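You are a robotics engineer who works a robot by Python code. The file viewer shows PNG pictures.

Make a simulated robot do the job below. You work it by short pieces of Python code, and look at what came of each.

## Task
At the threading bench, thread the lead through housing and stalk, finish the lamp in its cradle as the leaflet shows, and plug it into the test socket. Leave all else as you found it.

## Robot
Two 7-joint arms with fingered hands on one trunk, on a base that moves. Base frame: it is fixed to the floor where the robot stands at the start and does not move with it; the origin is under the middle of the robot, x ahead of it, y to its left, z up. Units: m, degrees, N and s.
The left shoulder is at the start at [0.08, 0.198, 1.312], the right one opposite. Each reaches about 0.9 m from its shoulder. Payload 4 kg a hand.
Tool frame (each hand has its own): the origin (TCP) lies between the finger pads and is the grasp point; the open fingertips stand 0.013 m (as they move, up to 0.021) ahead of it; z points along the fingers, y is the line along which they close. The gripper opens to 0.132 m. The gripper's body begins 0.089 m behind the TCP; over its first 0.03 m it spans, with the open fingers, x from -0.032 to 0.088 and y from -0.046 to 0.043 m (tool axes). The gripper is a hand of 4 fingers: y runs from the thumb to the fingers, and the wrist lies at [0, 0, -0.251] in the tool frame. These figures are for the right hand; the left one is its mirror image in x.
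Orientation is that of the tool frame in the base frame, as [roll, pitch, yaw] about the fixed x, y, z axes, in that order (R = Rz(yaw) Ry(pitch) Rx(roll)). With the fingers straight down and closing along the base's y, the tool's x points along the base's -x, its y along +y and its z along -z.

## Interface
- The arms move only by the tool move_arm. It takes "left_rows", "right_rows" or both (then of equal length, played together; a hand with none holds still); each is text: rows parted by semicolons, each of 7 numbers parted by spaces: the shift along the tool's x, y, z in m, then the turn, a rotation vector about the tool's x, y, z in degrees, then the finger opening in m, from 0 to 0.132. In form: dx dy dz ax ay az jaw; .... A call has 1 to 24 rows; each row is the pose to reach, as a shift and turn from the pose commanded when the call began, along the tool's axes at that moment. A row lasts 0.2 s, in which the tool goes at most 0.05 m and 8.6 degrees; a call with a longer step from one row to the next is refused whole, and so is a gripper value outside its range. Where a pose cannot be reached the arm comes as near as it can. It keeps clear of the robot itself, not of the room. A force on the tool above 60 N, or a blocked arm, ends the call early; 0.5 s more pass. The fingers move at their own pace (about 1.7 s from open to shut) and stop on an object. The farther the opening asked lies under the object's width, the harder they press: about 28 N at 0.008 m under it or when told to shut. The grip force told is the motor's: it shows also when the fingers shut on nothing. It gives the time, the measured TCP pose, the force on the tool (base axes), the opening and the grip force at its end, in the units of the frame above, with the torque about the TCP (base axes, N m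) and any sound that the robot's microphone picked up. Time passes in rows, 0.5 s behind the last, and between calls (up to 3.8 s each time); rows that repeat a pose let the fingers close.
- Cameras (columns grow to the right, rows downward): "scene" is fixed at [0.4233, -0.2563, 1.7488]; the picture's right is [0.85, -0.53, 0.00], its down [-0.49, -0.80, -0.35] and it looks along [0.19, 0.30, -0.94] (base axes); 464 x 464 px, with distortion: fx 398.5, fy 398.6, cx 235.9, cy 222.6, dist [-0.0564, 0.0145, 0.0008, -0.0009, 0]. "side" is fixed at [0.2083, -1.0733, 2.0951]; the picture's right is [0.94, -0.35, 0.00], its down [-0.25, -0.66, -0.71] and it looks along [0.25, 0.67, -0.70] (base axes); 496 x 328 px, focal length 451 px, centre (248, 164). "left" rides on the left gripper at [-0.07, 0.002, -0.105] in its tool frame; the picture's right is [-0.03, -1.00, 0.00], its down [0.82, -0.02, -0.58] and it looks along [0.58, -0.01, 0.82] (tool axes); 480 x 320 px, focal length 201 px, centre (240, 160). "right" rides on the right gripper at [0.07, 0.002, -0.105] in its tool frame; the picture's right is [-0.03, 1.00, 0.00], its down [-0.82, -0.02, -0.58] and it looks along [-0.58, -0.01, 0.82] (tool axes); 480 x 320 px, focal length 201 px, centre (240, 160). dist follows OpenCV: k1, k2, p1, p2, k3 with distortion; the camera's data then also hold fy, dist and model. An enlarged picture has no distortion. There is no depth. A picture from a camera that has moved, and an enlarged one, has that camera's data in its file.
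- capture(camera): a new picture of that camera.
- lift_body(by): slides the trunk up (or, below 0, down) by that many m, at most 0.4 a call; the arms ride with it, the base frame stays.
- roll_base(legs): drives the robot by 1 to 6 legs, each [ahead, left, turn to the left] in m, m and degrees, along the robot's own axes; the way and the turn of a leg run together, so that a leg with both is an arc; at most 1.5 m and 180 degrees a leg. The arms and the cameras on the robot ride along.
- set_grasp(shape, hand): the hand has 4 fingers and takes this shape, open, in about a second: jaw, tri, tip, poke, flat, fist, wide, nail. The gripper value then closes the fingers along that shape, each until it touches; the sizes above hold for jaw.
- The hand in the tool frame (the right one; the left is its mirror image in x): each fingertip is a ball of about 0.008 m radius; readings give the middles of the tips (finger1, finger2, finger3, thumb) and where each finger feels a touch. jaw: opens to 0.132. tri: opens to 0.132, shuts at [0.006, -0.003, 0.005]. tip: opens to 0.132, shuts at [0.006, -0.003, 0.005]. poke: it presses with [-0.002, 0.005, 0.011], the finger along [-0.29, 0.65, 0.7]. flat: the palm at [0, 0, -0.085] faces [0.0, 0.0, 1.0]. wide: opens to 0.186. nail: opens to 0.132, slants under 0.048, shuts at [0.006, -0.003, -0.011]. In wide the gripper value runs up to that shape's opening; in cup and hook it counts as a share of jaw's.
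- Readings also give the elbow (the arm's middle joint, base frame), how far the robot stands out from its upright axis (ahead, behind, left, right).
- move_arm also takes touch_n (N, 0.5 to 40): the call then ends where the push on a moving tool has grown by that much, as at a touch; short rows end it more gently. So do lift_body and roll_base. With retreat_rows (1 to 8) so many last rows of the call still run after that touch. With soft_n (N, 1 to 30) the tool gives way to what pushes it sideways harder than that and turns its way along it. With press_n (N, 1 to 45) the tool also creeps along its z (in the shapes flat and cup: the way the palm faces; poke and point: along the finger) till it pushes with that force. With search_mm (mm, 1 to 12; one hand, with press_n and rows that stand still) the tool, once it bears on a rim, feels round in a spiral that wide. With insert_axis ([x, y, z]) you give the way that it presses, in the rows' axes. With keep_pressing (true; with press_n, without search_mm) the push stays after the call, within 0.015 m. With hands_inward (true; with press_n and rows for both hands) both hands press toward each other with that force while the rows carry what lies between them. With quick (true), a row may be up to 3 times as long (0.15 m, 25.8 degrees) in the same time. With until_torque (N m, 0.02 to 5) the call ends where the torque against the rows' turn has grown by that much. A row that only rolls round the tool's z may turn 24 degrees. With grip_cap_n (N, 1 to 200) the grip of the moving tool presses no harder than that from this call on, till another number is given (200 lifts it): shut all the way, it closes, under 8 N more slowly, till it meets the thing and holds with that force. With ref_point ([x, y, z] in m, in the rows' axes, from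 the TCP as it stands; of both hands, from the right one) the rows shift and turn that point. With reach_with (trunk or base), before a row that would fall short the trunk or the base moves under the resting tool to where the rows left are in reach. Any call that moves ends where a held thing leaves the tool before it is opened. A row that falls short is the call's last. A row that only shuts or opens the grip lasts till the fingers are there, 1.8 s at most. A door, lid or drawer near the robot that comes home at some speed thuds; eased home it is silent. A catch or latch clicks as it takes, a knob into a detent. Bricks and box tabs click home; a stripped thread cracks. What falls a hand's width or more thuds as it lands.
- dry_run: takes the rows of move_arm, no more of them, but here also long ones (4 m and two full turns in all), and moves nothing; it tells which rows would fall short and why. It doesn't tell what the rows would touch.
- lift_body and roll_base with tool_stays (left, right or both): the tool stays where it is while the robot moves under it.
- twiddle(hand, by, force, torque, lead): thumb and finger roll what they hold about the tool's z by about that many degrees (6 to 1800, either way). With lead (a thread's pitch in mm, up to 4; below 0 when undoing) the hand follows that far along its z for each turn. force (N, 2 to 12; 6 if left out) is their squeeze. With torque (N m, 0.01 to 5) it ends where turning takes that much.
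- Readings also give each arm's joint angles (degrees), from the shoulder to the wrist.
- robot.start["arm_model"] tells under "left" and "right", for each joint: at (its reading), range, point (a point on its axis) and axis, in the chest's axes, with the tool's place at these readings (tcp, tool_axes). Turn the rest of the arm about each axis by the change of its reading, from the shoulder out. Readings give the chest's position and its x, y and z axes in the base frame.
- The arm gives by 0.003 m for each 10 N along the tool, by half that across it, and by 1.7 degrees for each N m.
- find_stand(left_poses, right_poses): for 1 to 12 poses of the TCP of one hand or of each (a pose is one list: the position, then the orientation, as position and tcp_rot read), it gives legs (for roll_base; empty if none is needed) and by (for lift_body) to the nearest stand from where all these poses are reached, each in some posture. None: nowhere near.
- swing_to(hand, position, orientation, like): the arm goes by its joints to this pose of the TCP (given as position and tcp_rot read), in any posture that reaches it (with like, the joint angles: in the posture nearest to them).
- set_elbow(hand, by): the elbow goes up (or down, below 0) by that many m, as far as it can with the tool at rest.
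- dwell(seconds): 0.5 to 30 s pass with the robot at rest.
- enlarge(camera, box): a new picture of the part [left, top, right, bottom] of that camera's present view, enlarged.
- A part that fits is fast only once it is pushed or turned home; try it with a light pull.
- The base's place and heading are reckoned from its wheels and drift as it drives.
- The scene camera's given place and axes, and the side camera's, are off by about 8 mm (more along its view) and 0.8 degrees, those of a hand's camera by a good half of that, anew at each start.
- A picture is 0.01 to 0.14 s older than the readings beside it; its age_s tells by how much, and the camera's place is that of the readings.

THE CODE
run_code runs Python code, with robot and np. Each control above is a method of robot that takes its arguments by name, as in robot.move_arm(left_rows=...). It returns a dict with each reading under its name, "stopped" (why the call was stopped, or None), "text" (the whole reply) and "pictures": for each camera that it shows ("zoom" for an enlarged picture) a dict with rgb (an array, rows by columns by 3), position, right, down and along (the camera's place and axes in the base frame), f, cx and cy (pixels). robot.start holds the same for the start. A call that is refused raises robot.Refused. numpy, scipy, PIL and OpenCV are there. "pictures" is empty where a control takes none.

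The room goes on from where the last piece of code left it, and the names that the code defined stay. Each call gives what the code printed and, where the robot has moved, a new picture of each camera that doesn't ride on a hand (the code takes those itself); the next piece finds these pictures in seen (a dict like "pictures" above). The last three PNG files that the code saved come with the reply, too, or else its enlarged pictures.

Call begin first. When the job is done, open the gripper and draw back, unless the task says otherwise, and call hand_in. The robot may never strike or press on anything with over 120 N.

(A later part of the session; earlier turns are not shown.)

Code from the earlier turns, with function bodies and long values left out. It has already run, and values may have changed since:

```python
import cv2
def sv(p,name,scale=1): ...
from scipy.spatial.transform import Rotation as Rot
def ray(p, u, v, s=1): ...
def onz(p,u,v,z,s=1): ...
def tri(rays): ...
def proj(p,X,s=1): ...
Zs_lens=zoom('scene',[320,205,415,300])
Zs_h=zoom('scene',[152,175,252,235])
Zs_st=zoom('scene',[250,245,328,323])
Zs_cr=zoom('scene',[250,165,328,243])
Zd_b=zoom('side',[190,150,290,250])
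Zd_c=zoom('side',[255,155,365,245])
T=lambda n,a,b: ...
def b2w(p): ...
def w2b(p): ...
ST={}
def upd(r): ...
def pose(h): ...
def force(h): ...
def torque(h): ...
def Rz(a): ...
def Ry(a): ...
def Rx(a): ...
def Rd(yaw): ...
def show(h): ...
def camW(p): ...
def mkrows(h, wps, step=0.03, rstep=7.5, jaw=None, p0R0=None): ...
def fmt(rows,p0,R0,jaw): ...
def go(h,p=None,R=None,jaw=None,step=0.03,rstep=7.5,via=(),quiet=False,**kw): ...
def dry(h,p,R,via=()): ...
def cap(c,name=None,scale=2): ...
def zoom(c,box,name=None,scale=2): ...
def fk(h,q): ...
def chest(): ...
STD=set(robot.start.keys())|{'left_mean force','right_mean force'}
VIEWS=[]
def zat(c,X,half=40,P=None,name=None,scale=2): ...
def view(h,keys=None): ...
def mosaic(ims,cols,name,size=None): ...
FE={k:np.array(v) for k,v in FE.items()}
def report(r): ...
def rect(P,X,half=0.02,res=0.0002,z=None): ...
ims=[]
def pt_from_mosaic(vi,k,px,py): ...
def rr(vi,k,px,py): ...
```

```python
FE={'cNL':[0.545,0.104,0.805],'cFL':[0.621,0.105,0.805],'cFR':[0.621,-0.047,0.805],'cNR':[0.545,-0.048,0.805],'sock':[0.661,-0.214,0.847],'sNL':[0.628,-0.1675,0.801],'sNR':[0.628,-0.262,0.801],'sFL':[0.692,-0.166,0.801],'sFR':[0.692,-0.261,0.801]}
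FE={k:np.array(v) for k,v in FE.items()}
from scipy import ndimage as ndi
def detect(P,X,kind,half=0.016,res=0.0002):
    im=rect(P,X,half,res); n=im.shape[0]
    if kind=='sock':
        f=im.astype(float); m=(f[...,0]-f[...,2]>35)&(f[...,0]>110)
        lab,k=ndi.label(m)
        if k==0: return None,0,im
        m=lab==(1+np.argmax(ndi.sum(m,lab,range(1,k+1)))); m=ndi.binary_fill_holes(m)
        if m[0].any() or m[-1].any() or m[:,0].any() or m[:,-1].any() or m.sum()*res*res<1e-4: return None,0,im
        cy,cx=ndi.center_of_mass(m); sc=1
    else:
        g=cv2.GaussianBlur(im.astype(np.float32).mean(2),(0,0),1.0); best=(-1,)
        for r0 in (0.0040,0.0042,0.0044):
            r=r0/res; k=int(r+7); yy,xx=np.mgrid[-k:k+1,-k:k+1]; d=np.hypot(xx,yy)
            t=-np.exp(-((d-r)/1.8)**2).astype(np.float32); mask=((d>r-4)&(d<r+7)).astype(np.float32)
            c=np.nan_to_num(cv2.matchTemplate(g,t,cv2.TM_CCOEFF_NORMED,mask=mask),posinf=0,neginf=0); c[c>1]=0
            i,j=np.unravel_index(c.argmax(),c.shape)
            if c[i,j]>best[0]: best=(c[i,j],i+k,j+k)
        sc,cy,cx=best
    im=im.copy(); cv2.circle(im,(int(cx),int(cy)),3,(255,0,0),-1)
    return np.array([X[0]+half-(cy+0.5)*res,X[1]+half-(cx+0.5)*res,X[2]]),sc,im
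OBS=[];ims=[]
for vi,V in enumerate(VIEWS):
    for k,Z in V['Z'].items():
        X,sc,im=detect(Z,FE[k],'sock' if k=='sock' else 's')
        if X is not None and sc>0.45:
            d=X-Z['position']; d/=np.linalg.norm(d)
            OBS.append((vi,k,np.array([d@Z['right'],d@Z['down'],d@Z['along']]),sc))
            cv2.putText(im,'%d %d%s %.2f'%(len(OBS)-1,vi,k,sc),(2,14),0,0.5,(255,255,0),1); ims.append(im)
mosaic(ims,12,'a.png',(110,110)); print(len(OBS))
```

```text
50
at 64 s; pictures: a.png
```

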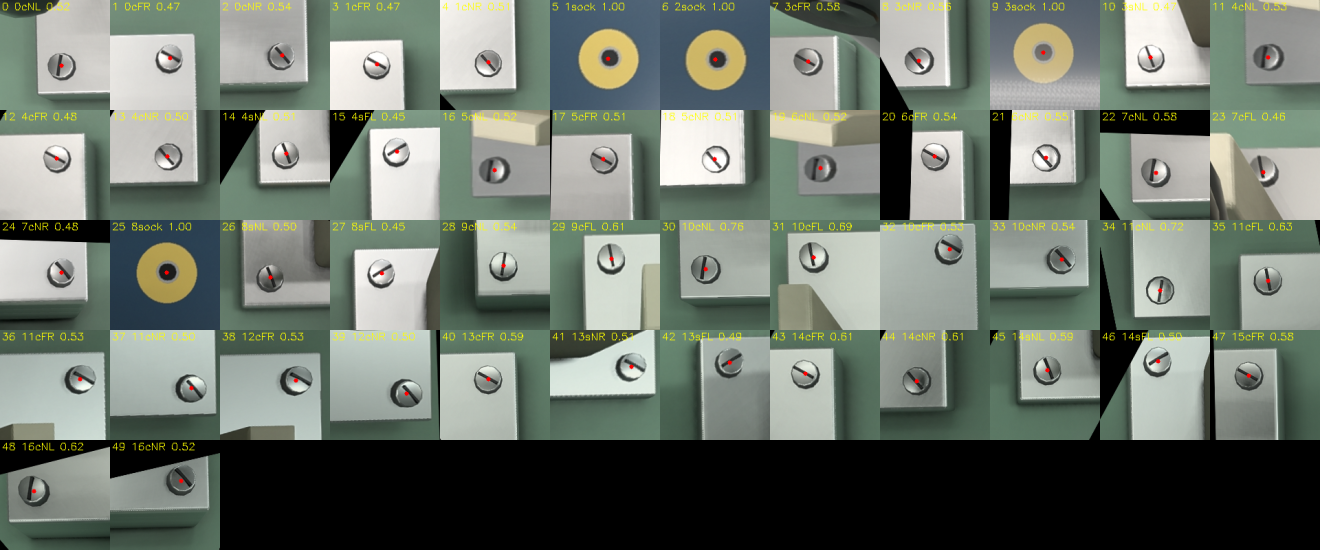

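```python
from scipy.optimize import least_squares
keys=list(FE)
def camR(P): return np.stack([P['right'],P['down'],P['along']],1)
def orth(R):
    U,_,Vt=np.linalg.svd(R); return U@Vt
# cam in tool, per view
for h in('right','left'):
    a=np.array([V['pose'][1].T@(V['P']['position']-V['pose'][0]) for V in VIEWS if V['h']==h]); print(h,a.mean(0),a.std(0))
    a=np.array([Rot.from_matrix(orth(V['pose'][1].T@camR(V['P']))).as_rotvec(degrees=True) for V in VIEWS if V['h']==h]); print(a.mean(0),a.std(0))
NOM={}
for h in('right','left'):
    NOM[h]=(np.mean([V['pose'][1].T@(V['P']['position']-V['pose'][0]) for V in VIEWS if V['h']==h],0),orth(np.mean([V['pose'][1].T@camR(V['P']) for V in VIEWS if V['h']==h],0)))
def basecam(V,src):
    if src=='cam': return V['P']['position'],orth(camR(V['P']))
    if src=='tcp': p,R=V['pose']
    if src=='fk':
        p,R,_=fk(V['h'],V['q']); c,Rc=V['chest']; p=Rc@p+c; R=Rc@R
    return p+R@NOM[V['h']][0],R@NOM[V['h']][1]
def solve(src,usef=False):
    B=[basecam(V,src) for V in VIEWS]
    def res(x):
        out=[]
        for vi,k,d,sc in OBS:
            c=x[0:6] if VIEWS[vi]['h']=='right' else x[6:12]
            o,R=B[vi]; o=o+R@c[:3]; R=R@Rot.from_rotvec(c[3:]).as_matrix()
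            X=R.T@(x[14+3*keys.index(k):][:3]-o); s=1+(x[12] if VIEWS[vi]['h']=='right' else x[13])*usef
            dd=np.array([d[0]*s,d[1]*s,d[2]]); dd/=np.linalg.norm(dd)
            out+=list(np.cross(X,dd)*1000)
        return np.r_[out,x[:3]*50,x[6:9]*50,x[3:6]*30,x[9:12]*30,x[12:14]*10,(x[14:]-np.concatenate([FE[k] for k in keys]))*10]
    s=least_squares(res,np.r_[np.zeros(14),np.concatenate([FE[k] for k in keys])],loss='soft_l1')
    e=np.linalg.norm(s.fun[:3*len(OBS)].reshape(-1,3),axis=1)
    print(src,'rms',np.sqrt((e**2).mean()),'max',e.max(),s.x[:14]); return s,e
for src in('tcp','fk','cam'): s,e=solve(src)
s2,e2=solve('cam',True)
print(e.round(1)); print({k:s.x[14+3*i:17+3*i] for i,k in enumerate(keys)})
```

```text
right [ 0.0696  0.002  -0.1051] [0.0005 0.0009 0.0008]
[-27.3609 -28.0403  88.2713] [0.0809 0.1011 0.0939]
left [-0.0699  0.0019 -0.104 ] [0.001  0.0009 0.0007]
[-27.3353  28.0947 -88.3069] [0.0509 0.0393 0.0496]
tcp rms 0.6358943285314538 max 1.672635990829598 [ 0.002   0.0002  0.0029 -0.0039  0.0028 -0.0063  0.0033 -0.0063  0.0069 -0.0078 -0.0098 -0.0126  0.      0.    ]
fk rms 0.7833081306138504 max 1.511282672161078 [ 0.0018  0.0022  0.0012 -0.0059 -0.0011 -0.0031  0.0026 -0.0052  0.0047 -0.0088 -0.0071 -0.0071  0.      0.    ]
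cam rms 0.6852466502629834 max 1.4143253391242354 [ 0.0024 -0.0022  0.0039 -0.0124 -0.0001 -0.0035  0.0032 -0.0053  0.007  -0.0026 -0.0103 -0.0075  0.      0.    ]
cam rms 0.6637518966830823 max 1.4448187766712552 [ 0.0024 -0.0021  0.0032 -0.0122 -0.0003 -0.0035  0.003  -0.0051  0.011  -0.0017 -0.0097 -0.0074 -0.0033  0.0243]
[1.2 0.3 0.6 0.7 0.3 0.3 0.1 0.7 0.3 0.2 0.2 0.8 1.1 1.2 0.5 0.2 1.2 0.9 1.  1.  0.1 0.1 0.2 0.4 1.  0.1 0.3 0.2 0.4 0.5 0.7 0.8 1.3 0.9 0.7 0.5 0.7
 0.3 0.2 0.4 0.7 0.  0.2 0.9 1.4 0.9 0.2 0.5 0.9 0.4]
{'cNL': array([0.5425, 0.1023, 0.8067]), 'cFL': array([0.6167, 0.104 , 0.8067]), 'cFR': array([ 0.6195, -0.0452,  0.8067]), 'cNR': array([ 0.5456, -0.0468,  0.8067]), 'sock': array([ 0.6606, -0.2114,  0.8487]), 'sNL': array([ 0.6277, -0.1656,  0.8035]), 'sNR': array([ 0.6306, -0.2615,  0.8015]), 'sFL': array([ 0.6915, -0.1646,  0.8027]), 'sFR': array([ 0.692, -0.261,  0.801])}
at 64 s; pictures: none, as the robot has not moved
```

```python
_bc=basecam
def basecam(V,src):
    if src in('cam','tcp','fk'): return _bc(V,src)
    L=[_bc(V,s) for s in src.split('+')]
    return np.mean([l[0] for l in L],0),orth(np.mean([l[1] for l in L],0))
for src in('tcp+cam+fk','tcp+cam'): s,e=solve(src)
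print(e.round(1)); FE={k:s.x[14+3*i:17+3*i] for i,k in enumerate(keys)}; print(FE)
CAL={'right':s.x[:6],'left':s.x[6:12]}
# elbow noise check
for V in VIEWS[:9]:
    p,R,pts=fk(V['h'],V['q']); c,Rc=V['chest']; print(V['elbow']-pts[3],c,V['pose'][0]-(p+V['elbow']-pts[3]))
```

```text
tcp+cam+fk rms 0.4117726095383407 max 0.9062260822328312 [ 0.002   0.0001  0.0026 -0.0072  0.0008 -0.0042  0.0029 -0.0056  0.0061 -0.0067 -0.0087 -0.009  -0.     -0.    ]
tcp+cam rms 0.4901840798696076 max 1.0879130100728214 [ 0.0022 -0.0008  0.0033 -0.0079  0.0016 -0.0049  0.0032 -0.0057  0.0067 -0.0054 -0.0097 -0.0102  0.      0.    ]
[0.8 0.4 0.6 0.6 0.6 0.5 0.2 0.6 0.3 0.1 0.3 0.4 0.5 0.6 0.5 0.2 0.4 0.4 0.4 0.5 0.3 0.1 0.2 0.3 0.6 0.2 0.3 0.3 0.2 0.1 0.3 0.4 1.1 0.6 0.4 0.3 0.5
 0.3 0.8 0.8 0.3 0.  0.1 0.7 0.9 0.7 0.1 0.5 0.8 0.6]
{'cNL': array([0.542 , 0.1024, 0.8071]), 'cFL': array([0.6161, 0.1042, 0.8073]), 'cFR': array([ 0.6196, -0.0452,  0.8071]), 'cNR': array([ 0.5456, -0.0469,  0.8073]), 'sock': array([ 0.6613, -0.2118,  0.849 ]), 'sNL': array([ 0.6284, -0.1657,  0.8026]), 'sNR': array([ 0.6315, -0.2612,  0.8017]), 'sFL': array([ 0.693 , -0.1646,  0.8015]), 'sFR': array([ 0.692, -0.261,  0.801])}
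[-0.0007  0.0039  1.388 ] [0.0014 0.0022 1.3884] [ 0.0022 -0.0013 -0.0021]
[0.0004 0.0007 1.3911] [0.0016 0.0018 1.3883] [-0.0003  0.0004 -0.0048]
[-0.0009  0.0002  1.3891] [0.0019 0.0023 1.3883] [ 0.0028  0.0015 -0.0033]
[0.0016 0.0011 1.3868] [0.0011 0.0012 1.3878] [-0.0002  0.0003 -0.0004]
[0.0006 0.0055 1.3863] [0.0014 0.0007 1.3877] [ 0.0006 -0.0034 -0.0006]
[0.0002 0.002  1.3888] [0.0013 0.0008 1.3878] [ 0.002   0.0007 -0.0015]
[0.0015 0.0008 1.3715] [0.0028 0.0015 1.3748] [-0.0005  0.0014  0.0008]
[0.0007 0.0024 1.375 ] [0.0002 0.0032 1.374 ] [-0.0003  0.0002 -0.0029]
[-0.0033  0.001   1.3739] [0.0016 0.0011 1.3729] [ 0.0052  0.0022 -0.0016]
at 64 s; pictures: none, as the robot has not moved
```

```python
s,e=solve('tcp+cam+fk'); FE={k:s.x[14+3*i:17+3*i] for i,k in enumerate(keys)}
MOUNT={}
for h,c in(('right',s.x[:6]),('left',s.x[6:12])):
    t,R=NOM[h]; MOUNT[h]=(t+R@c[:3],R@Rot.from_rotvec(c[3:]).as_matrix()); print(h,MOUNT[h][0])
FIX={}
def setcam(P,o,R):
    P['position']=o; P['right'],P['down'],P['along']=R[:,0],R[:,1],R[:,2]; return P
def fixcam(P,c):
    P['cam']=c
    if c in('left','right'):
        V=dict(h=c,P=P,pose=pose(c),q=ST[c+'_joint angles'],chest=chest())
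        o,R=basecam(V,'tcp+cam+fk'); Rt=R@NOM[c][1].T; pt=o-Rt@NOM[c][0]
        P['tool']=(pt,Rt); return setcam(P,pt+Rt@MOUNT[c][0],Rt@MOUNT[c][1])
    if c in FIX: setcam(P,*FIX[c])
    return P
def cap(c,name=None,scale=2):
    p=fixcam(camW(robot.capture(camera=c)['pictures'][c]),c)
    if name: sv(p,name,scale)
    return p
def zoom(c,box,name=None,scale=2):
    p=fixcam(camW(robot.enlarge(camera=c,box=[int(round(b)) for b in box])['pictures']['zoom']),c)
    if name: sv(p,name,scale)
    return p
def fpose(h): return cap(h)['tool']
man={'scene':[('cNL',Zs_cr,103,366),('cFL',Zs_cr,322,143),('cFR',Zs_cr,847,562),('cNR',Zs_cr,631,800),('sock',Zs_lens,672,331),('sNL',Zs_lens,387,356),('sNR',Zs_lens,685,594),('sFL',Zs_lens,531,188)],
'side':[('cNL',Zd_c,135,161),('cFL',Zd_c,240,104),('cFR',Zd_c,416,263),('cNR',Zd_c,310,326),('sock',Zd_c,704,374),('sNL',Zd_c,581,405),('sNR',Zd_c,711,523)]}
for c,L in man.items():
    P0=camW(L[0][1]); o0,R0=P0['position'],orth(camR(P0))
    ds=[]
    for k,Z,u,v in L:
        d=np.array([(u/2-Z['cx'])/Z['f'],(v/2-Z['cy'])/Z['f'],1]); ds.append(d/np.linalg.norm(d))
    def res(x):
        R=R0@Rot.from_rotvec(x[3:]).as_matrix()
        return np.r_[np.concatenate([np.cross(R.T@(FE[l[0]]-o0-x[:3]),d)*1000/0.5 for l,d in zip(L,ds)]),x[:3]/0.01,x[3:]/0.014]
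    q=least_squares(res,np.zeros(6)); print(c,q.x,(np.linalg.norm(q.fun[:-6].reshape(-1,3),axis=1)*0.5).round(1))
    FIX[c]=(o0+q.x[:3],R0@Rot.from_rotvec(q.x[3:]).as_matrix())
for nm,c in [('Zs_cr','scene'),('Zs_lens','scene'),('Zs_h','scene'),('Zs_st','scene'),('Zd_b','side'),('Zd_c','side')]:
    globals()[nm]=fixcam(camW(globals()[nm]),c)
T('tip',(Zs_st,617,872),(Zd_b,708,624))
T('stalk thread end',(Zs_st,487,281),(Zd_b,703,438))
T('stalk spigot end',(Zs_st,285,102),(Zd_b,643,374))
T('neck mouth',(Zs_h,829,565),(Zd_b,539,223))
T('hous tip',(Zs_h,561,336),(Zd_b,438,132))
T('board joint',(Zs_h,247,499),(Zd_b,285,177))
T('board corner',(Zs_h,261,440),(Zd_b,298,159))
T('lens tip',(Zs_lens,397,645),(Zd_c,556,518))
T('lens back',(Zs_lens,58,540),(Zd_c,393,452))
zoom('scene',[260,250,360,330],'a.png');
```

```text
tcp+cam+fk rms 0.4117774576897082 max 0.9066091861966252 [ 0.002   0.0001  0.0026 -0.0072  0.0008 -0.0042  0.0029 -0.0056  0.0061 -0.0067 -0.0087 -0.009  -0.      0.    ]
right [ 0.0679  0.004  -0.1031]
left [-0.071  -0.001  -0.0958]
scene [-0.0044  0.0134  0.0063 -0.0024 -0.0011 -0.0091] [0.2 0.2 0.1 0.1 1.1 0.3 1.3 0.1]
side [-0.0053  0.0003  0.0065  0.0096  0.0007 -0.0018] [0.3 0.1 0.5 0.3 1.3 0.9 1.8]
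tip [ 0.3831 -0.1843  0.8016] [0.0002584645780412823, 0.0002584645780411711]
stalk thread end [ 0.4531 -0.0872  0.8107] [0.00020816754451421856, 0.00020816754451417188]
stalk spigot end [ 0.4518 -0.0322  0.8136] [0.00021426283932216808, 0.00021426283932229168]
neck mouth [0.4655 0.0916 0.8231] [0.00054147778913177, 0.0005414777891319375]
hous tip [0.4641 0.1956 0.8157] [0.0009497361090686598, 0.0009497361090687455]
board joint [0.3721 0.2279 0.8027] [0.0005264912471236191, 0.0005264912471234982]
board corner [0.3879 0.2392 0.7999] [0.000286718237989314, 0.0002867182379893723]
lens tip [ 0.5678 -0.2156  0.8061] [0.00014729574251093024, 0.00014729574251107514]
lens back [ 0.5295 -0.1357  0.8045] [0.00014126519677686692, 0.00014126519677696303]
at 64 s; pictures: a.png
```

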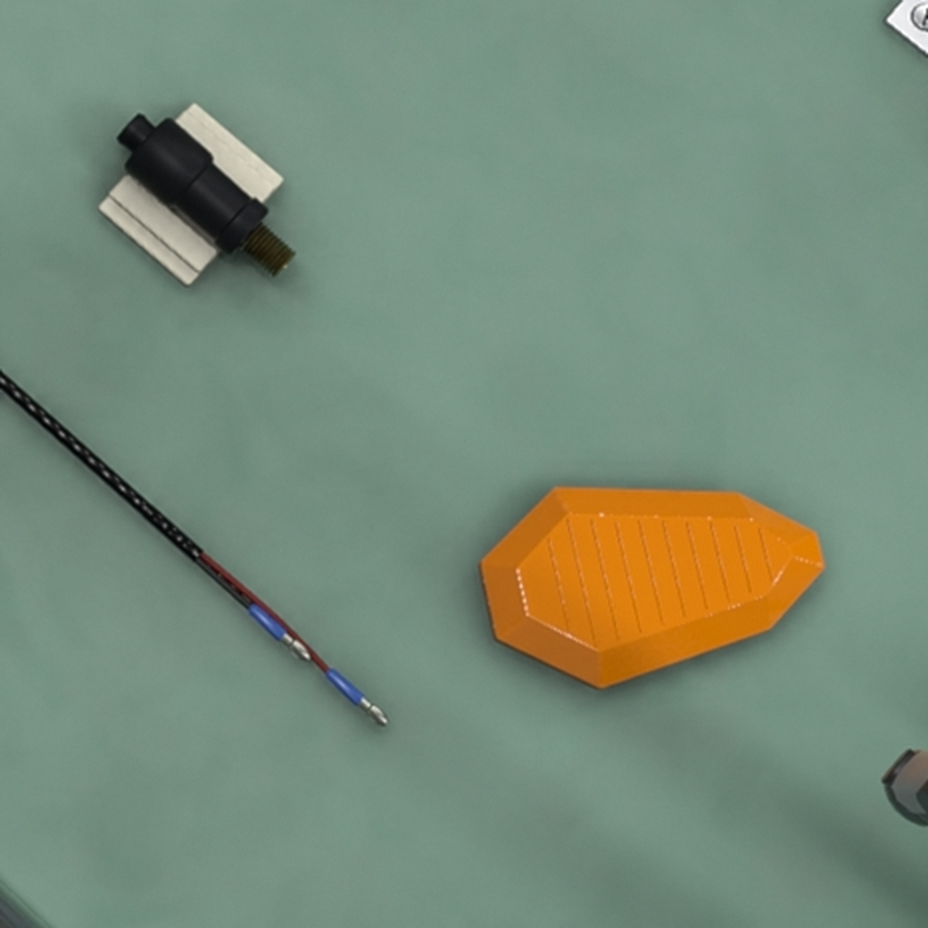

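```python
go('left',[0.465,0.19,0.90],Rd(90),step=0.02,rstep=6)
go('left',[0.465,0.19,0.865],Rd(90),step=0.01)
def gam(P,g=0.5):
    a=(P['rgb'] if isinstance(P,dict) else P); return (255*(a/255.)**g).astype(np.uint8)
P=cap('left'); H1=zat('left',[0.465,0.14,0.815],55,P); sv(gam(H1),'a.png',2)
go('left',[0.465,0.09,0.865],Rd(90),step=0.01)
P=cap('left'); H2=zat('left',[0.465,0.14,0.815],80,P); sv(gam(H2),'b.png',2)
```

```text
left p [0.4655 0.1908 0.8985] z [-0.005 -0.002 -1.   ] y [-1.     0.     0.005] gap 0.1319 gf 0.1 F [0.2 0.6 0.4] T [ 0.01 -0.03  0.  ] q [-1.4, -17.8, 56.6, 66.3, 130.8, 133.3, -47.9]
left p [0.4632 0.1895 0.8654] z [ 0.009  0.    -1.   ] y [-1.    -0.002 -0.009] gap 0.1319 gf 0.0 F [-0.8  0.3  0.8] T [-0.02 -0.01  0.  ] q [-1.5, -16.7, 50.6, 67.4, 135.6, 125.8, -42.8]
left p [0.4657 0.0901 0.8671] z [ 0.     0.002 -1.   ] y [-1.     0.003  0.   ] gap 0.1319 gf 0.1 F [0.1 0.1 0. ] T [-0.02 -0.01  0.02] q [-15.9, -11.4, 47.3, 65.5, 135.0, 126.7, -29.3]
at 71 s; pictures: scene, side, a.png, b.png
```

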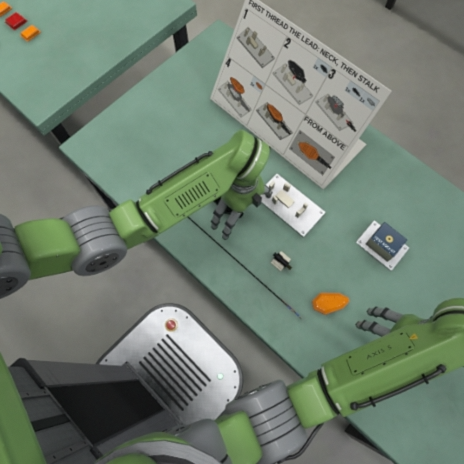

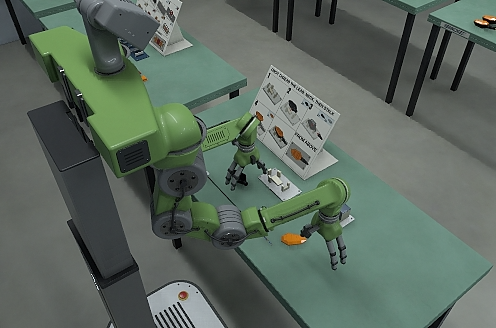

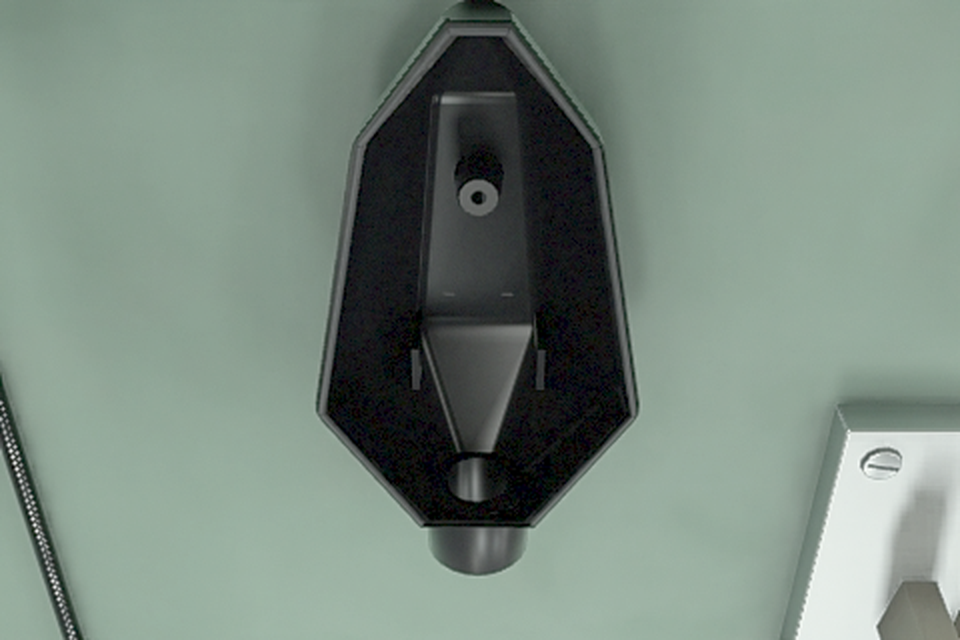

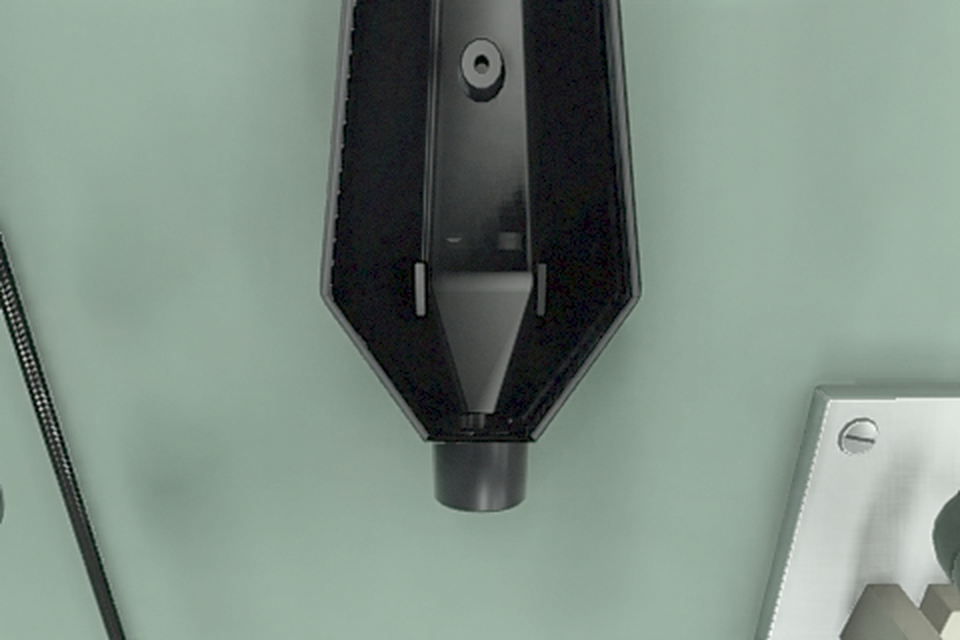

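```python
def TT(n,*a,s=2):
    x,e=tri([ray(*b,s=s) for b in a]); print(n,x,(np.array(e)*1000).round(1)); return x
TT('boss',(H1,478,198),(H2,481,64),(Zs_h,648,422))
TT('wide near',(H1,317,412),(H2,321,293),(Zs_h,664,533))
TT('wide far',(H1,638,413),(H2,641,293),(Zs_h,793,405))
TT('rear near',(H1,421,527),(H2,425,441))
TT('rear far',(H1,536,527),(H2,536,441),(Zs_h,815,503))
TT('front near',(H1,354,146),(Zs_h,561,413))
TT('front far',(H1,604,146),(Zs_h,654,331))
TT('tip near',(H1,448,24),(Zs_h,550,347))
TT('tip far',(H1,510,24),(Zs_h,571,326))
TT('bore bottom',(H1,476,453),(H2,479,413))
TT('ramp near',(H1,425,325),(H2,433,274))
TT('rib top',(H1,416,370),(H2,420,290))
TT('neck top end',(H1,478,575),(H2,480,512))
go('left',[0.465,0.09,0.90],step=0.015)
go('left',[0.455,0.06,0.90],Rd(180),rstep=6)
go('left',[0.455,0.06,0.90],Rd(270),rstep=6)
go('left',[0.46,0.06,0.865],step=0.01)
P=cap('left'); H3=zat('left',[0.465,0.12,0.815],45,P); sv(gam(H3),'a.png',2)
H4=zat('left',[0.452,-0.03,0.815],45,P); sv(gam(H4),'b.png',2)
```

```text
boss [0.4643 0.1609 0.8109] [0.6 0.3 0.3]
wide near [0.4395 0.1299 0.8264] [0.5 0.5 0.4]
wide far [0.4909 0.1311 0.8261] [0.8 0.7 0.7]
rear near [0.4561 0.1076 0.8304] [0.4 0.4]
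rear far [0.4751 0.1062 0.8276] [0.8 1.2 0.9]
front near [0.4464 0.1764 0.8221] [0.2 0.2]
front far [0.4819 0.1761 0.8201] [0.8 0.8]
tip near [0.4592 0.1938 0.8192] [0.2 0.2]
tip far [0.4676 0.1941 0.8194] [0.4 0.4]
bore bottom [0.4651 0.1061 0.8116] [0.5 0.5]
ramp near [0.4558 0.1292 0.8035] [0.7 0.7]
rib top [0.4545 0.1288 0.8149] [0.4 0.4]
neck top end [0.466  0.0936 0.8289] [0.4 0.4]
left p [0.4648 0.0901 0.8983] z [ 0.     0.002 -1.   ] y [-1.     0.003  0.   ] gap 0.1319 gf 0.1 F [-0.5 -0.2 -1.1] T [-0.   -0.04  0.02] q [-15.9, -13.4, 52.9, 65.9, 130.5, 133.7, -33.9]
left p [0.4548 0.0606 0.9012] z [-0.003  0.002 -1.   ] y [-0.    -1.    -0.002] gap 0.1319 gf 0.1 F [-0.5  0.6 -0.1] T [ 0.04 -0.02  0.01] q [-20.4, -6.3, 38.0, 78.2, 124.5, 141.9, 54.8]
left p [0.4553 0.0599 0.8991] z [-0.005 -0.002 -1.   ] y [ 1.    -0.002 -0.005] gap 0.1319 gf 0.0 F [0.2 0.6 0.5] T [ 0.01 -0.02 -0.01] q [-20.2, 1.3, 22.8, 88.6, 119.8, 148.3, 139.7]
left p [0.461  0.0587 0.8639] z [-0.005 -0.002 -1.   ] y [ 1.    -0.003 -0.005] gap 0.1319 gf 0.1 F [-0.2  1.2  0. ] T [ 0.   -0.03  0.05] q [-20.1, 4.4, 15.5, 87.3, 128.4, 137.0, 148.1]
at 81 s; pictures: scene, side, a.png, b.png
```

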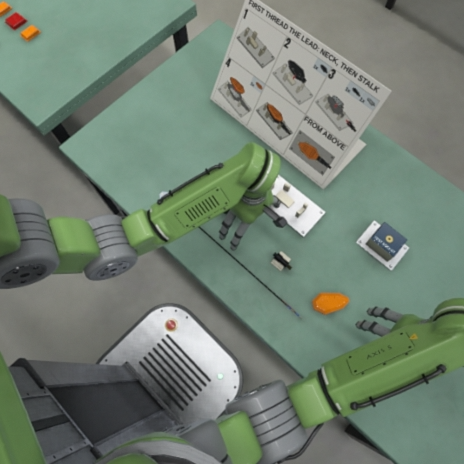

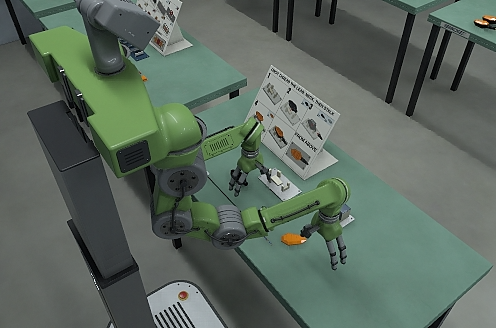

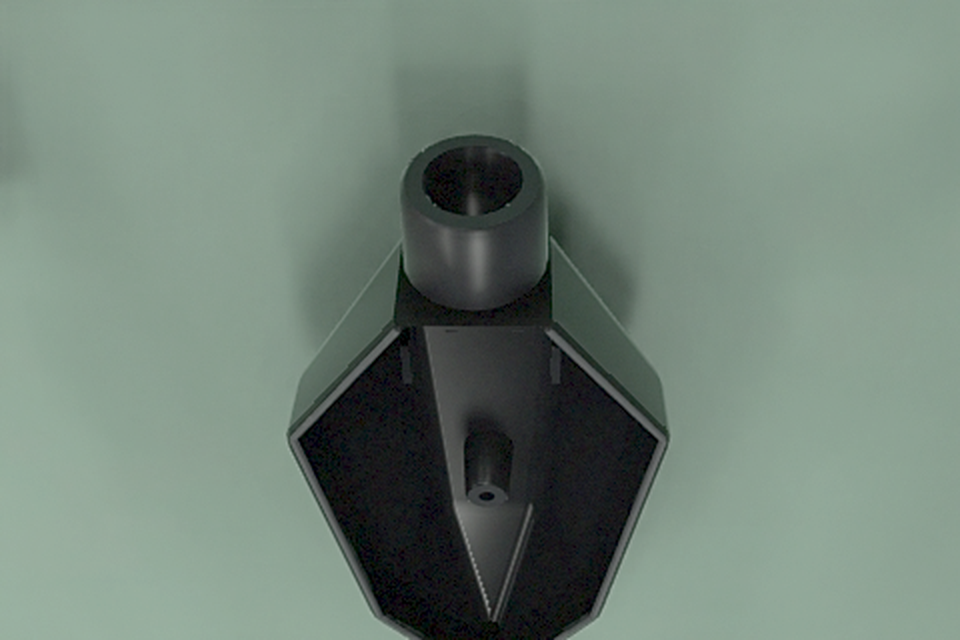

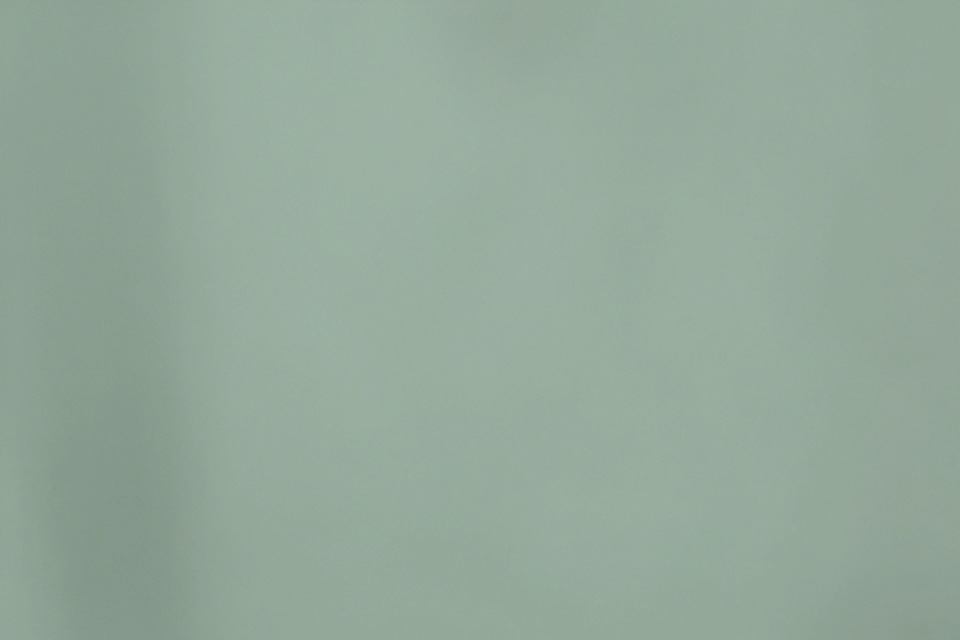

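```python
X=TT('neck mouth',(H3,473,180),(Zs_h,829,565),(Zd_b,539,223))
def wid(P,X,px,s=2): return px/s/P['f']*((X-P['position'])@P['along'])
print('neck OD',wid(H3,X,146),'ID',wid(H3,X,101))
TT('boss',(H1,478,198),(H2,481,64),(H3,487,496))
TT('wide near',(H1,317,412),(H2,321,293),(H3,669,438))
TT('wide far',(H1,638,413),(H2,641,293),(H3,288,437))
TT('rear near',(H1,421,527),(H2,425,441),(H3,553,324))
TT('rear far',(H1,536,527),(H2,536,441),(H3,394,324))
TT('front near',(H1,354,146),(H3,597,618))
TT('front far',(H1,604,146),(H3,378,618))
go('left',[0.455,-0.12,0.865],step=0.015)
P=cap('left'); K1=zat('left',[0.452,-0.06,0.812],30,P); sv(gam(K1,0.6),'a.png',2)
go('left',[0.455,-0.06,0.90],step=0.015)
go('left',[0.455,-0.06,0.90],Rd(180),rstep=6)
go('left',[0.455,-0.06,0.865],Rd(180),step=0.01)
P=cap('left'); K2=zat('left',[0.452,-0.06,0.812],36,P); sv(gam(K2,0.6),'b.png',2)
go('left',[0.455,-0.06,0.90],step=0.015)
go('left',[0.455,0.02,0.90],Rd(90),rstep=6)
go('left',[0.455,0.02,0.865],Rd(90),step=0.01)
P=cap('left'); K3=zat('left',[0.452,-0.06,0.812],27,P); sv(gam(K3,0.6),'c.png',2)
```

```text
neck mouth [0.4659 0.0918 0.8221] [0.4 0.6 0.6]
neck OD 0.017687272641592835 ID 0.012235716005485453
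boss [0.4642 0.1609 0.8108] [0.6 0.4 0.2]
wide near [0.4395 0.1303 0.8268] [0.4 0.5 0.1]
wide far [0.4906 0.1317 0.8268] [0.6 0.5 0.2]
rear near [0.4559 0.1073 0.83  ] [0.3 0.5 0.2]
rear far [0.4753 0.1079 0.83  ] [0.4 0.4 0.1]
front near [0.4465 0.1762 0.8216] [0.3 0.3]
front far [0.481  0.1773 0.8216] [0. 0.]
  > left hand out of reach, approached as far as the arm can: row 12 (row 12: joint 7 at its end (1 is at the shoulder); short by 0.013 m and 0.0 degrees)
left p [ 0.456  -0.1068  0.8671] z [-0.    -0.003 -1.   ] y [ 1.    -0.002  0.   ] gap 0.1319 gf 0.1 F [-0.6  0.1  0.2] T [-0.03 -0.   -0.01] q [-39.1, 21.7, 8.1, 73.0, 133.9, 128.8, 172.7]
left p [ 0.4546 -0.06    0.8995] z [ 0.002 -0.005 -1.   ] y [ 1.    -0.002  0.002] gap 0.1319 gf 0.1 F [-0.2  0.5  0.4] T [ 0.01  0.01 -0.01] q [-34.7, 13.8, 15.9, 80.7, 124.6, 142.2, 158.9]
left p [ 0.454  -0.0617  0.8996] z [-0.005  0.005 -1.   ] y [-0.    -1.    -0.005] gap 0.1319 gf 0.1 F [-0.1 -0.3  0.5] T [0.01 0.02 0.  ] q [-34.8, 9.7, 26.5, 72.7, 125.4, 140.8, 70.2]
left p [ 0.4554 -0.058   0.8658] z [ 0.002 -0.005 -1.   ] y [ 0.002 -1.     0.005] gap 0.1319 gf 0.1 F [ 0.1 -0.  -0.2] T [ 0.01 -0.01 -0.01] q [-34.2, 10.7, 20.5, 73.1, 132.6, 130.8, 76.7]
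left p [ 0.4552 -0.0608  0.8986] z [ 0.002 -0.005 -1.   ] y [ 0.002 -1.     0.005] gap 0.1319 gf 0.1 F [-0.4  0.1  0.2] T [0.01 0.01 0.02] q [-34.6, 9.4, 25.9, 73.9, 126.3, 139.8, 70.9]
left p [0.4551 0.0217 0.9004] z [ 0.002  0.003 -1.   ] y [-1.     0.002 -0.002] gap 0.1319 gf 0.1 F [0.3 0.2 0.4] T [ 0.01  0.01 -0.03] q [-25.5, -6.7, 45.4, 69.4, 127.1, 138.4, -27.5]
left p [0.4551 0.017  0.8665] z [-0.     0.003 -1.   ] y [-1. -0.  0.] gap 0.1319 gf 0.1 F [0.3 0.2 1.2] T [ 0.02 -0.01 -0.02] q [-25.9, -4.5, 38.7, 69.4, 132.6, 130.3, -21.5]
at 97 s; pictures: scene, side, a.png, b.png, c.png
```

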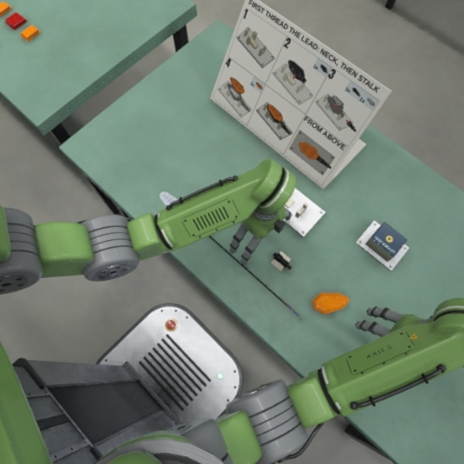

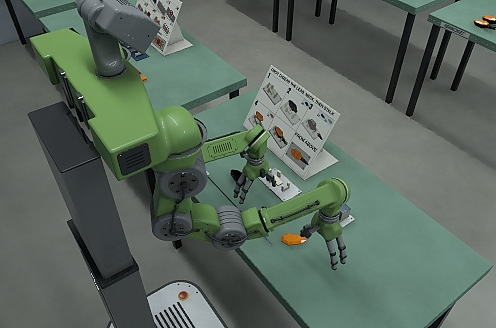

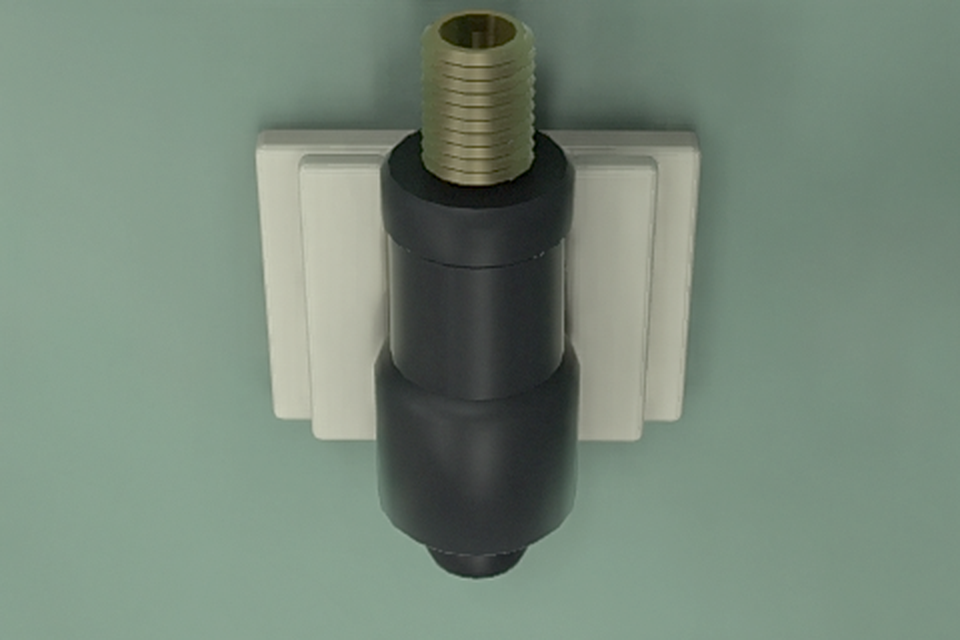

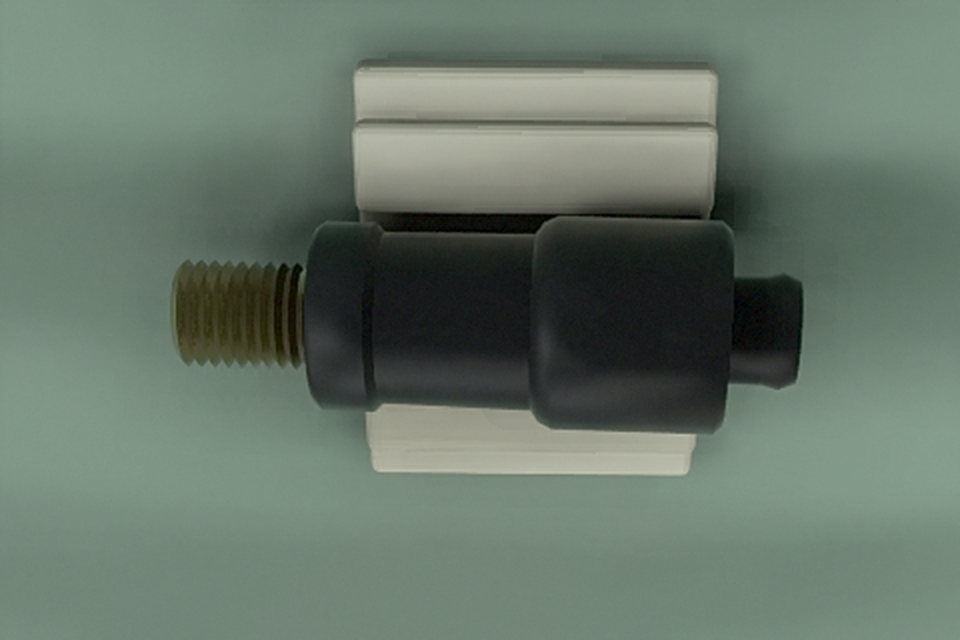

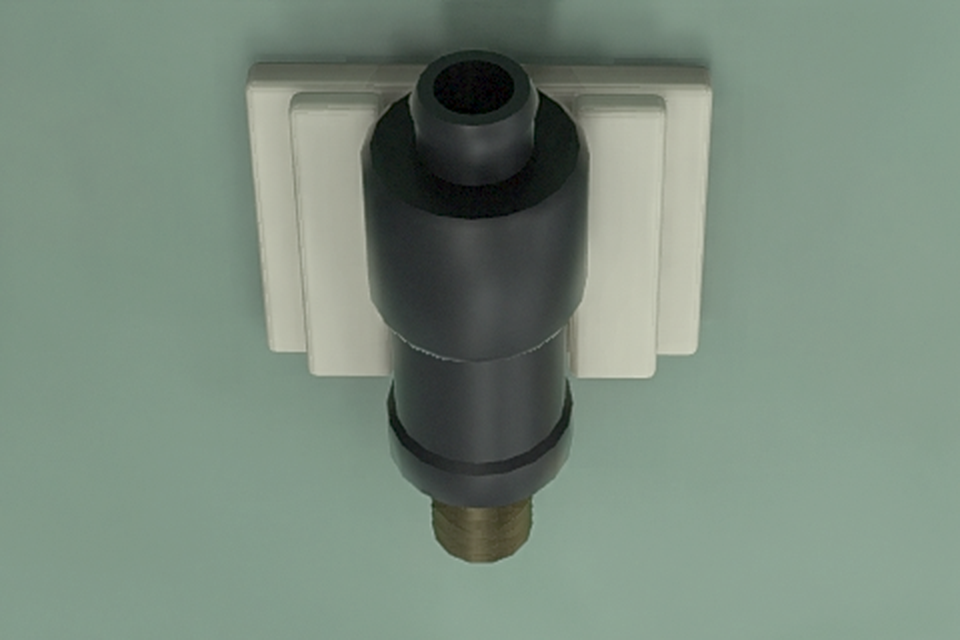

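```python
A=TT('spigot mouth',(K3,474,87),(K2,800,330))
B=TT('thread mouth',(K1,477,31),(K2,175,312))
print('len',np.linalg.norm(A-B),'spigot OD',wid(K3,A,127),'bore',wid(K3,A,82),'thr bore',wid(K1,B,78),'thr OD',wid(K1,B,112))
C=(A+B)/2
print('body OD',wid(K2,C,212),wid(K2,C,172),wid(K2,C,188))
for u in (800,733,535,375,310,175): print(u,onz(K2,u,325,C[2],2))
TT('rest corner',(K3,250,66),(K2,718,68)); TT('rail corner',(K3,292,98),(K2,718,127))
go('left',[0.40,-0.16,0.90],Rd(150),step=0.02)
go('left',[0.39,-0.16,0.865],step=0.01)
P=cap('left'); L1=zat('left',[0.383,-0.15,0.802],40,P); sv(gam(L1,0.7),'a.png',2)
go('left',[0.40,-0.1,0.92],step=0.015)
go('left',[0.42,0.22,0.92],Rd(150),step=0.025)
go('left',[0.41,0.22,0.865],step=0.01)
P=cap('left'); B1=zat('left',[0.372,0.255,0.802],55,P); sv(gam(B1,0.8),'b.png',2)
```

```text
spigot mouth [ 0.4511 -0.0319  0.8136] [0. 0.]
thread mouth [ 0.4533 -0.0882  0.8099] [0.2 0.2]
len 0.056462608182006754 spigot OD 0.010169904152043606 bore 0.006566394806831305 thr bore 0.006416448658024281 thr OD 0.009213362175624608
body OD 0.01909816506587656 0.015494737694956455 0.016936108643324496
800 [ 0.4514 -0.0316  0.8118]
733 [ 0.4517 -0.0376  0.8118]
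535 [ 0.4523 -0.0554  0.8118]
375 [ 0.4529 -0.0699  0.8118]
310 [ 0.4531 -0.0757  0.8118]
175 [ 0.4535 -0.088   0.8118]
rest corner [ 0.4317 -0.04    0.8018] [0.2 0.2]
rail corner [ 0.4356 -0.04    0.8059] [0.1 0.1]
left p [ 0.3994 -0.1605  0.9004] z [-0.002 -0.001 -1.   ] y [-0.494 -0.869  0.002] gap 0.1319 gf 0.0 F [ 0.1 -0.8  0.6] T [0.03 0.01 0.  ] q [-48.2, 13.9, 26.1, 66.8, 129.2, 135.9, 57.5]
left p [ 0.3907 -0.1585  0.8648] z [-0.003 -0.002 -1.   ] y [-0.495 -0.869  0.003] gap 0.1319 gf 0.1 F [ 0.4  0.3 -0.5] T [0.02 0.01 0.02] q [-49.0, 13.8, 21.3, 67.2, 134.4, 128.1, 63.3]
left p [ 0.4015 -0.098   0.9218] z [-0.004 -0.004 -1.   ] y [-0.497 -0.868  0.005] gap 0.1319 gf 0.1 F [0.2 0.1 0.1] T [-0.02  0.08  0.02] q [-42.6, 2.4, 36.3, 73.4, 121.4, 146.5, 43.9]
left p [0.4178 0.2179 0.9172] z [ 0.003 -0.002 -1.   ] y [-0.498 -0.867 -0.   ] gap 0.1319 gf 0.0 F [-0.3  0.3 -1.2] T [ 0.02 -0.04 -0.01] q [3.2, -24.7, 53.6, 83.9, 120.3, 147.6, -2.9]
left p [0.4106 0.2205 0.8655] z [ 0.003 -0.002 -1.   ] y [-0.497 -0.868 -0.   ] gap 0.1319 gf 0.0 F [-0.6  0.2  1.3] T [-0.    0.03  0.  ] q [3.8, -21.8, 41.7, 86.6, 129.7, 135.1, 5.9]
at 107 s; pictures: scene, side, a.png, b.png
```

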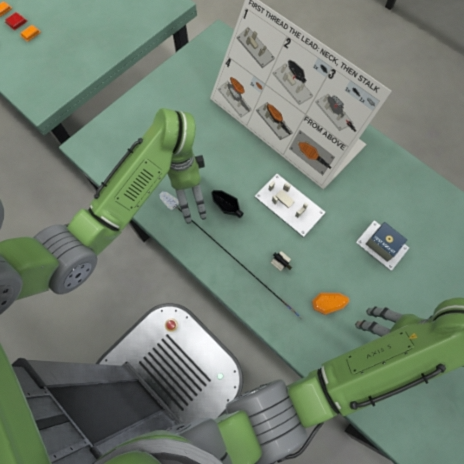

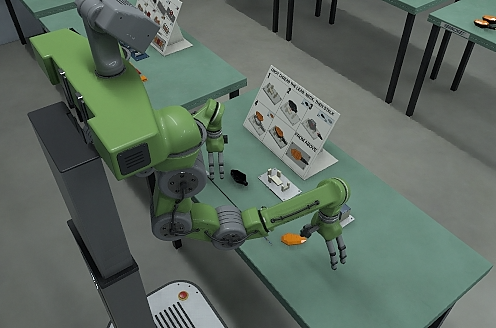

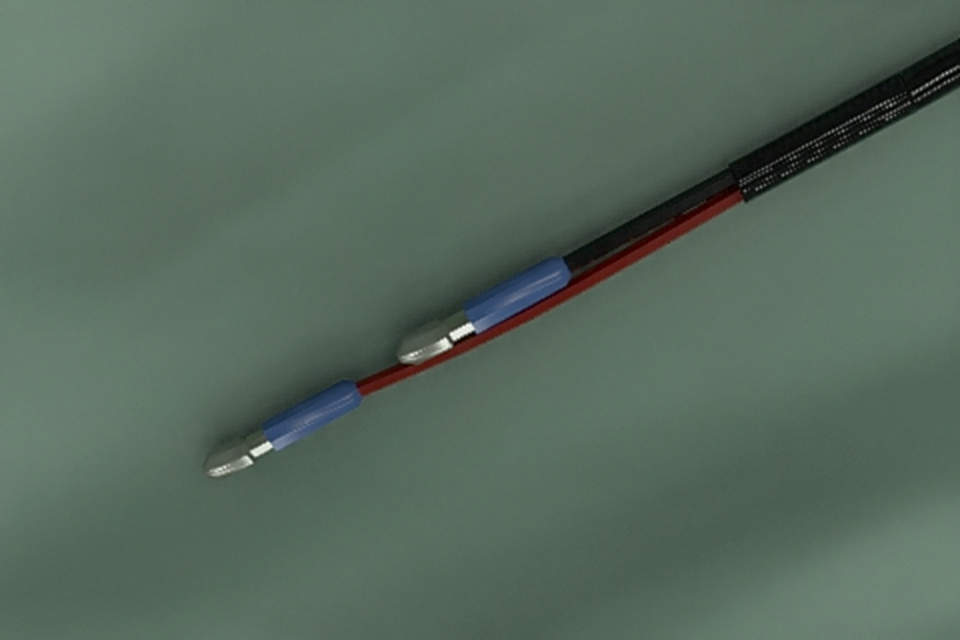

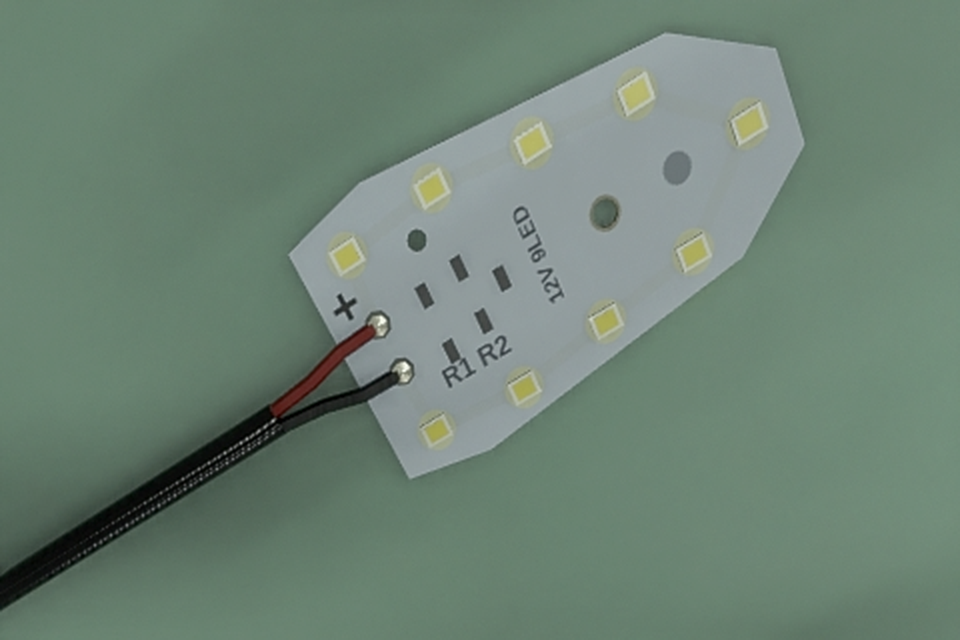

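```python
a=TT('tip',(L1,205,468),(Zs_st,617,872)); b=TT('sleeve end',(L1,738,181),(Zs_st,377,657)); c=TT('tip2',(L1,399,357),(Zs_st,516,787)); d=TT('blue1 end',(L1,360,390),(Zs_st,541,803))
print('dia sleeve',wid(L1,b,44),'bullet',wid(L1,a,32))
for n,u1,u2 in [('hole',(605,213),(137,400)),('joint',(277,420),(247,499)),('c1',(289,255),(186,513)),('c2',(410,478),(261,440))]: TT(n,(B1,*u1),(Zs_h,*u2))
for uv in [(289,255),(359,183),(666,33),(776,48),(805,145),(743,258),(492,449),(410,478),(605,213)]: print(onz(B1,*uv,0.8015,2))
go('left',[0.42,0.2,0.92],Rd(90),step=0.02)
for shp in ('tip','tri','nail'):
    r=upd(robot.set_grasp(shape=shp,hand='left')); report(r); print(shp,ST['left_fingertips'])
    for j in (0.03,0.012,0.0):
        go('left',jaw=j,quiet=True); print(j,ST['left_finger_gap'],ST['left_finger_force'],ST['left_fingertips'])
    if shp=='tip': cap('left','a.png'); zat('side',pose('left')[0]+[0,0,0.05],35,name='b.png')
    if shp=='nail': cap('left','c.png')
```

```text
tip [ 0.3833 -0.184   0.8018] [0.5 0.5]
sleeve end [ 0.3804 -0.1216  0.8073] [0.2 0.2]
tip2 [ 0.3812 -0.1586  0.8048] [0.4 0.4]
blue1 end [ 0.3826 -0.1641  0.8039] [0.6 0.6]
dia sleeve 0.00411060133817758 bullet 0.0034633118186736646
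hole [0.3708 0.2711 0.8047] [0.5 0.5]
joint [0.3717 0.2265 0.8056] [0.3 0.3]
c1 [0.3573 0.2367 0.803 ] [0.5 0.5]
c2 [0.3868 0.2377 0.803 ] [0.7 0.7]
[0.3569 0.2367 0.8015]
[0.3546 0.2476 0.8015]
[0.3583 0.2836 0.8015]
[0.3652 0.2937 0.8015]
[0.3753 0.2939 0.8015]
[0.3827 0.2842 0.8015]
[0.3882 0.2486 0.8015]
[0.3864 0.2375 0.8015]
[0.3707 0.2715 0.8015]
left p [0.4208 0.1995 0.9213] z [-0.002  0.002 -1.   ] y [-1.     0.007  0.002] gap 0.1319 gf 0.1 F [-0.1 -0.1  0.4] T [ 0.01 -0.02 -0.03] q [0.1, -28.7, 62.4, 76.6, 123.6, 143.1, -56.9]
tip [[-0.0181, 0.0743, 0.0048], [0.0181, 0.0737, 0.0051], [0.0182, -0.0736, 0.0048], [-0.018, -0.0741, 0.0045]]
0.03 0.0298 0.0 [[-0.0175, 0.0217, 0.004], [0.0174, 0.0219, 0.0051], [0.0182, -0.0216, 0.0052], [-0.0175, -0.0241, 0.0049]]
0.012 0.0104 0.0 [[-0.0182, 0.0113, 0.005], [0.0181, 0.0115, 0.0048], [0.0178, -0.0109, 0.0059], [-0.0175, -0.0133, 0.0033]]
0.0 0.0 27.7 [[-0.0181, 0.0053, 0.0049], [0.0185, 0.0046, 0.0051], [0.0183, -0.0051, 0.0056], [-0.018, -0.0049, 0.0057]]
tri [[-0.0178, 0.0691, 0.0061], [0.0177, 0.0692, 0.0072], [0.0182, -0.0692, 0.0074], [-0.0182, -0.07, 0.0069]]
0.03 0.0286 0.2 [[-0.0176, 0.022, 0.0058], [0.0179, 0.0219, 0.0047], [0.0177, -0.022, 0.005], [-0.0178, -0.0225, 0.0049]]
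0.012 0.0105 0.0 [[-0.0179, 0.0116, 0.005], [0.0179, 0.0106, 0.0051], [0.018, -0.0131, 0.0049], [-0.0171, -0.0131, 0.0053]]
0.0 0.0 27.9 [[-0.0179, 0.0061, 0.0048], [0.0167, 0.0048, 0.004], [0.0182, -0.0052, 0.005], [-0.0183, -0.0043, 0.0039]]
nail [[-0.017, 0.0709, 0.0064], [0.0179, 0.0637, 0.0091], [0.0185, -0.0692, 0.0075], [-0.0174, -0.0692, 0.0069]]
0.03 0.0297 0.0 [[-0.0181, 0.0203, -0.012], [0.0181, 0.02, -0.0103], [0.0182, -0.0223, -0.0113], [-0.0189, -0.0237, -0.0102]]
0.012 0.0105 0.1 [[-0.018, 0.0099, -0.0133], [0.018, 0.0093, -0.0133], [0.018, -0.0099, -0.0124], [-0.018, -0.0129, -0.0115]]
0.0 0.0 28.2 [[-0.0179, 0.0059, -0.012], [0.018, 0.0048, -0.0118], [0.0175, -0.005, -0.0114], [-0.0177, -0.0044, -0.0114]]
at 126 s; pictures: scene, side, a.png, b.png, c.png
```

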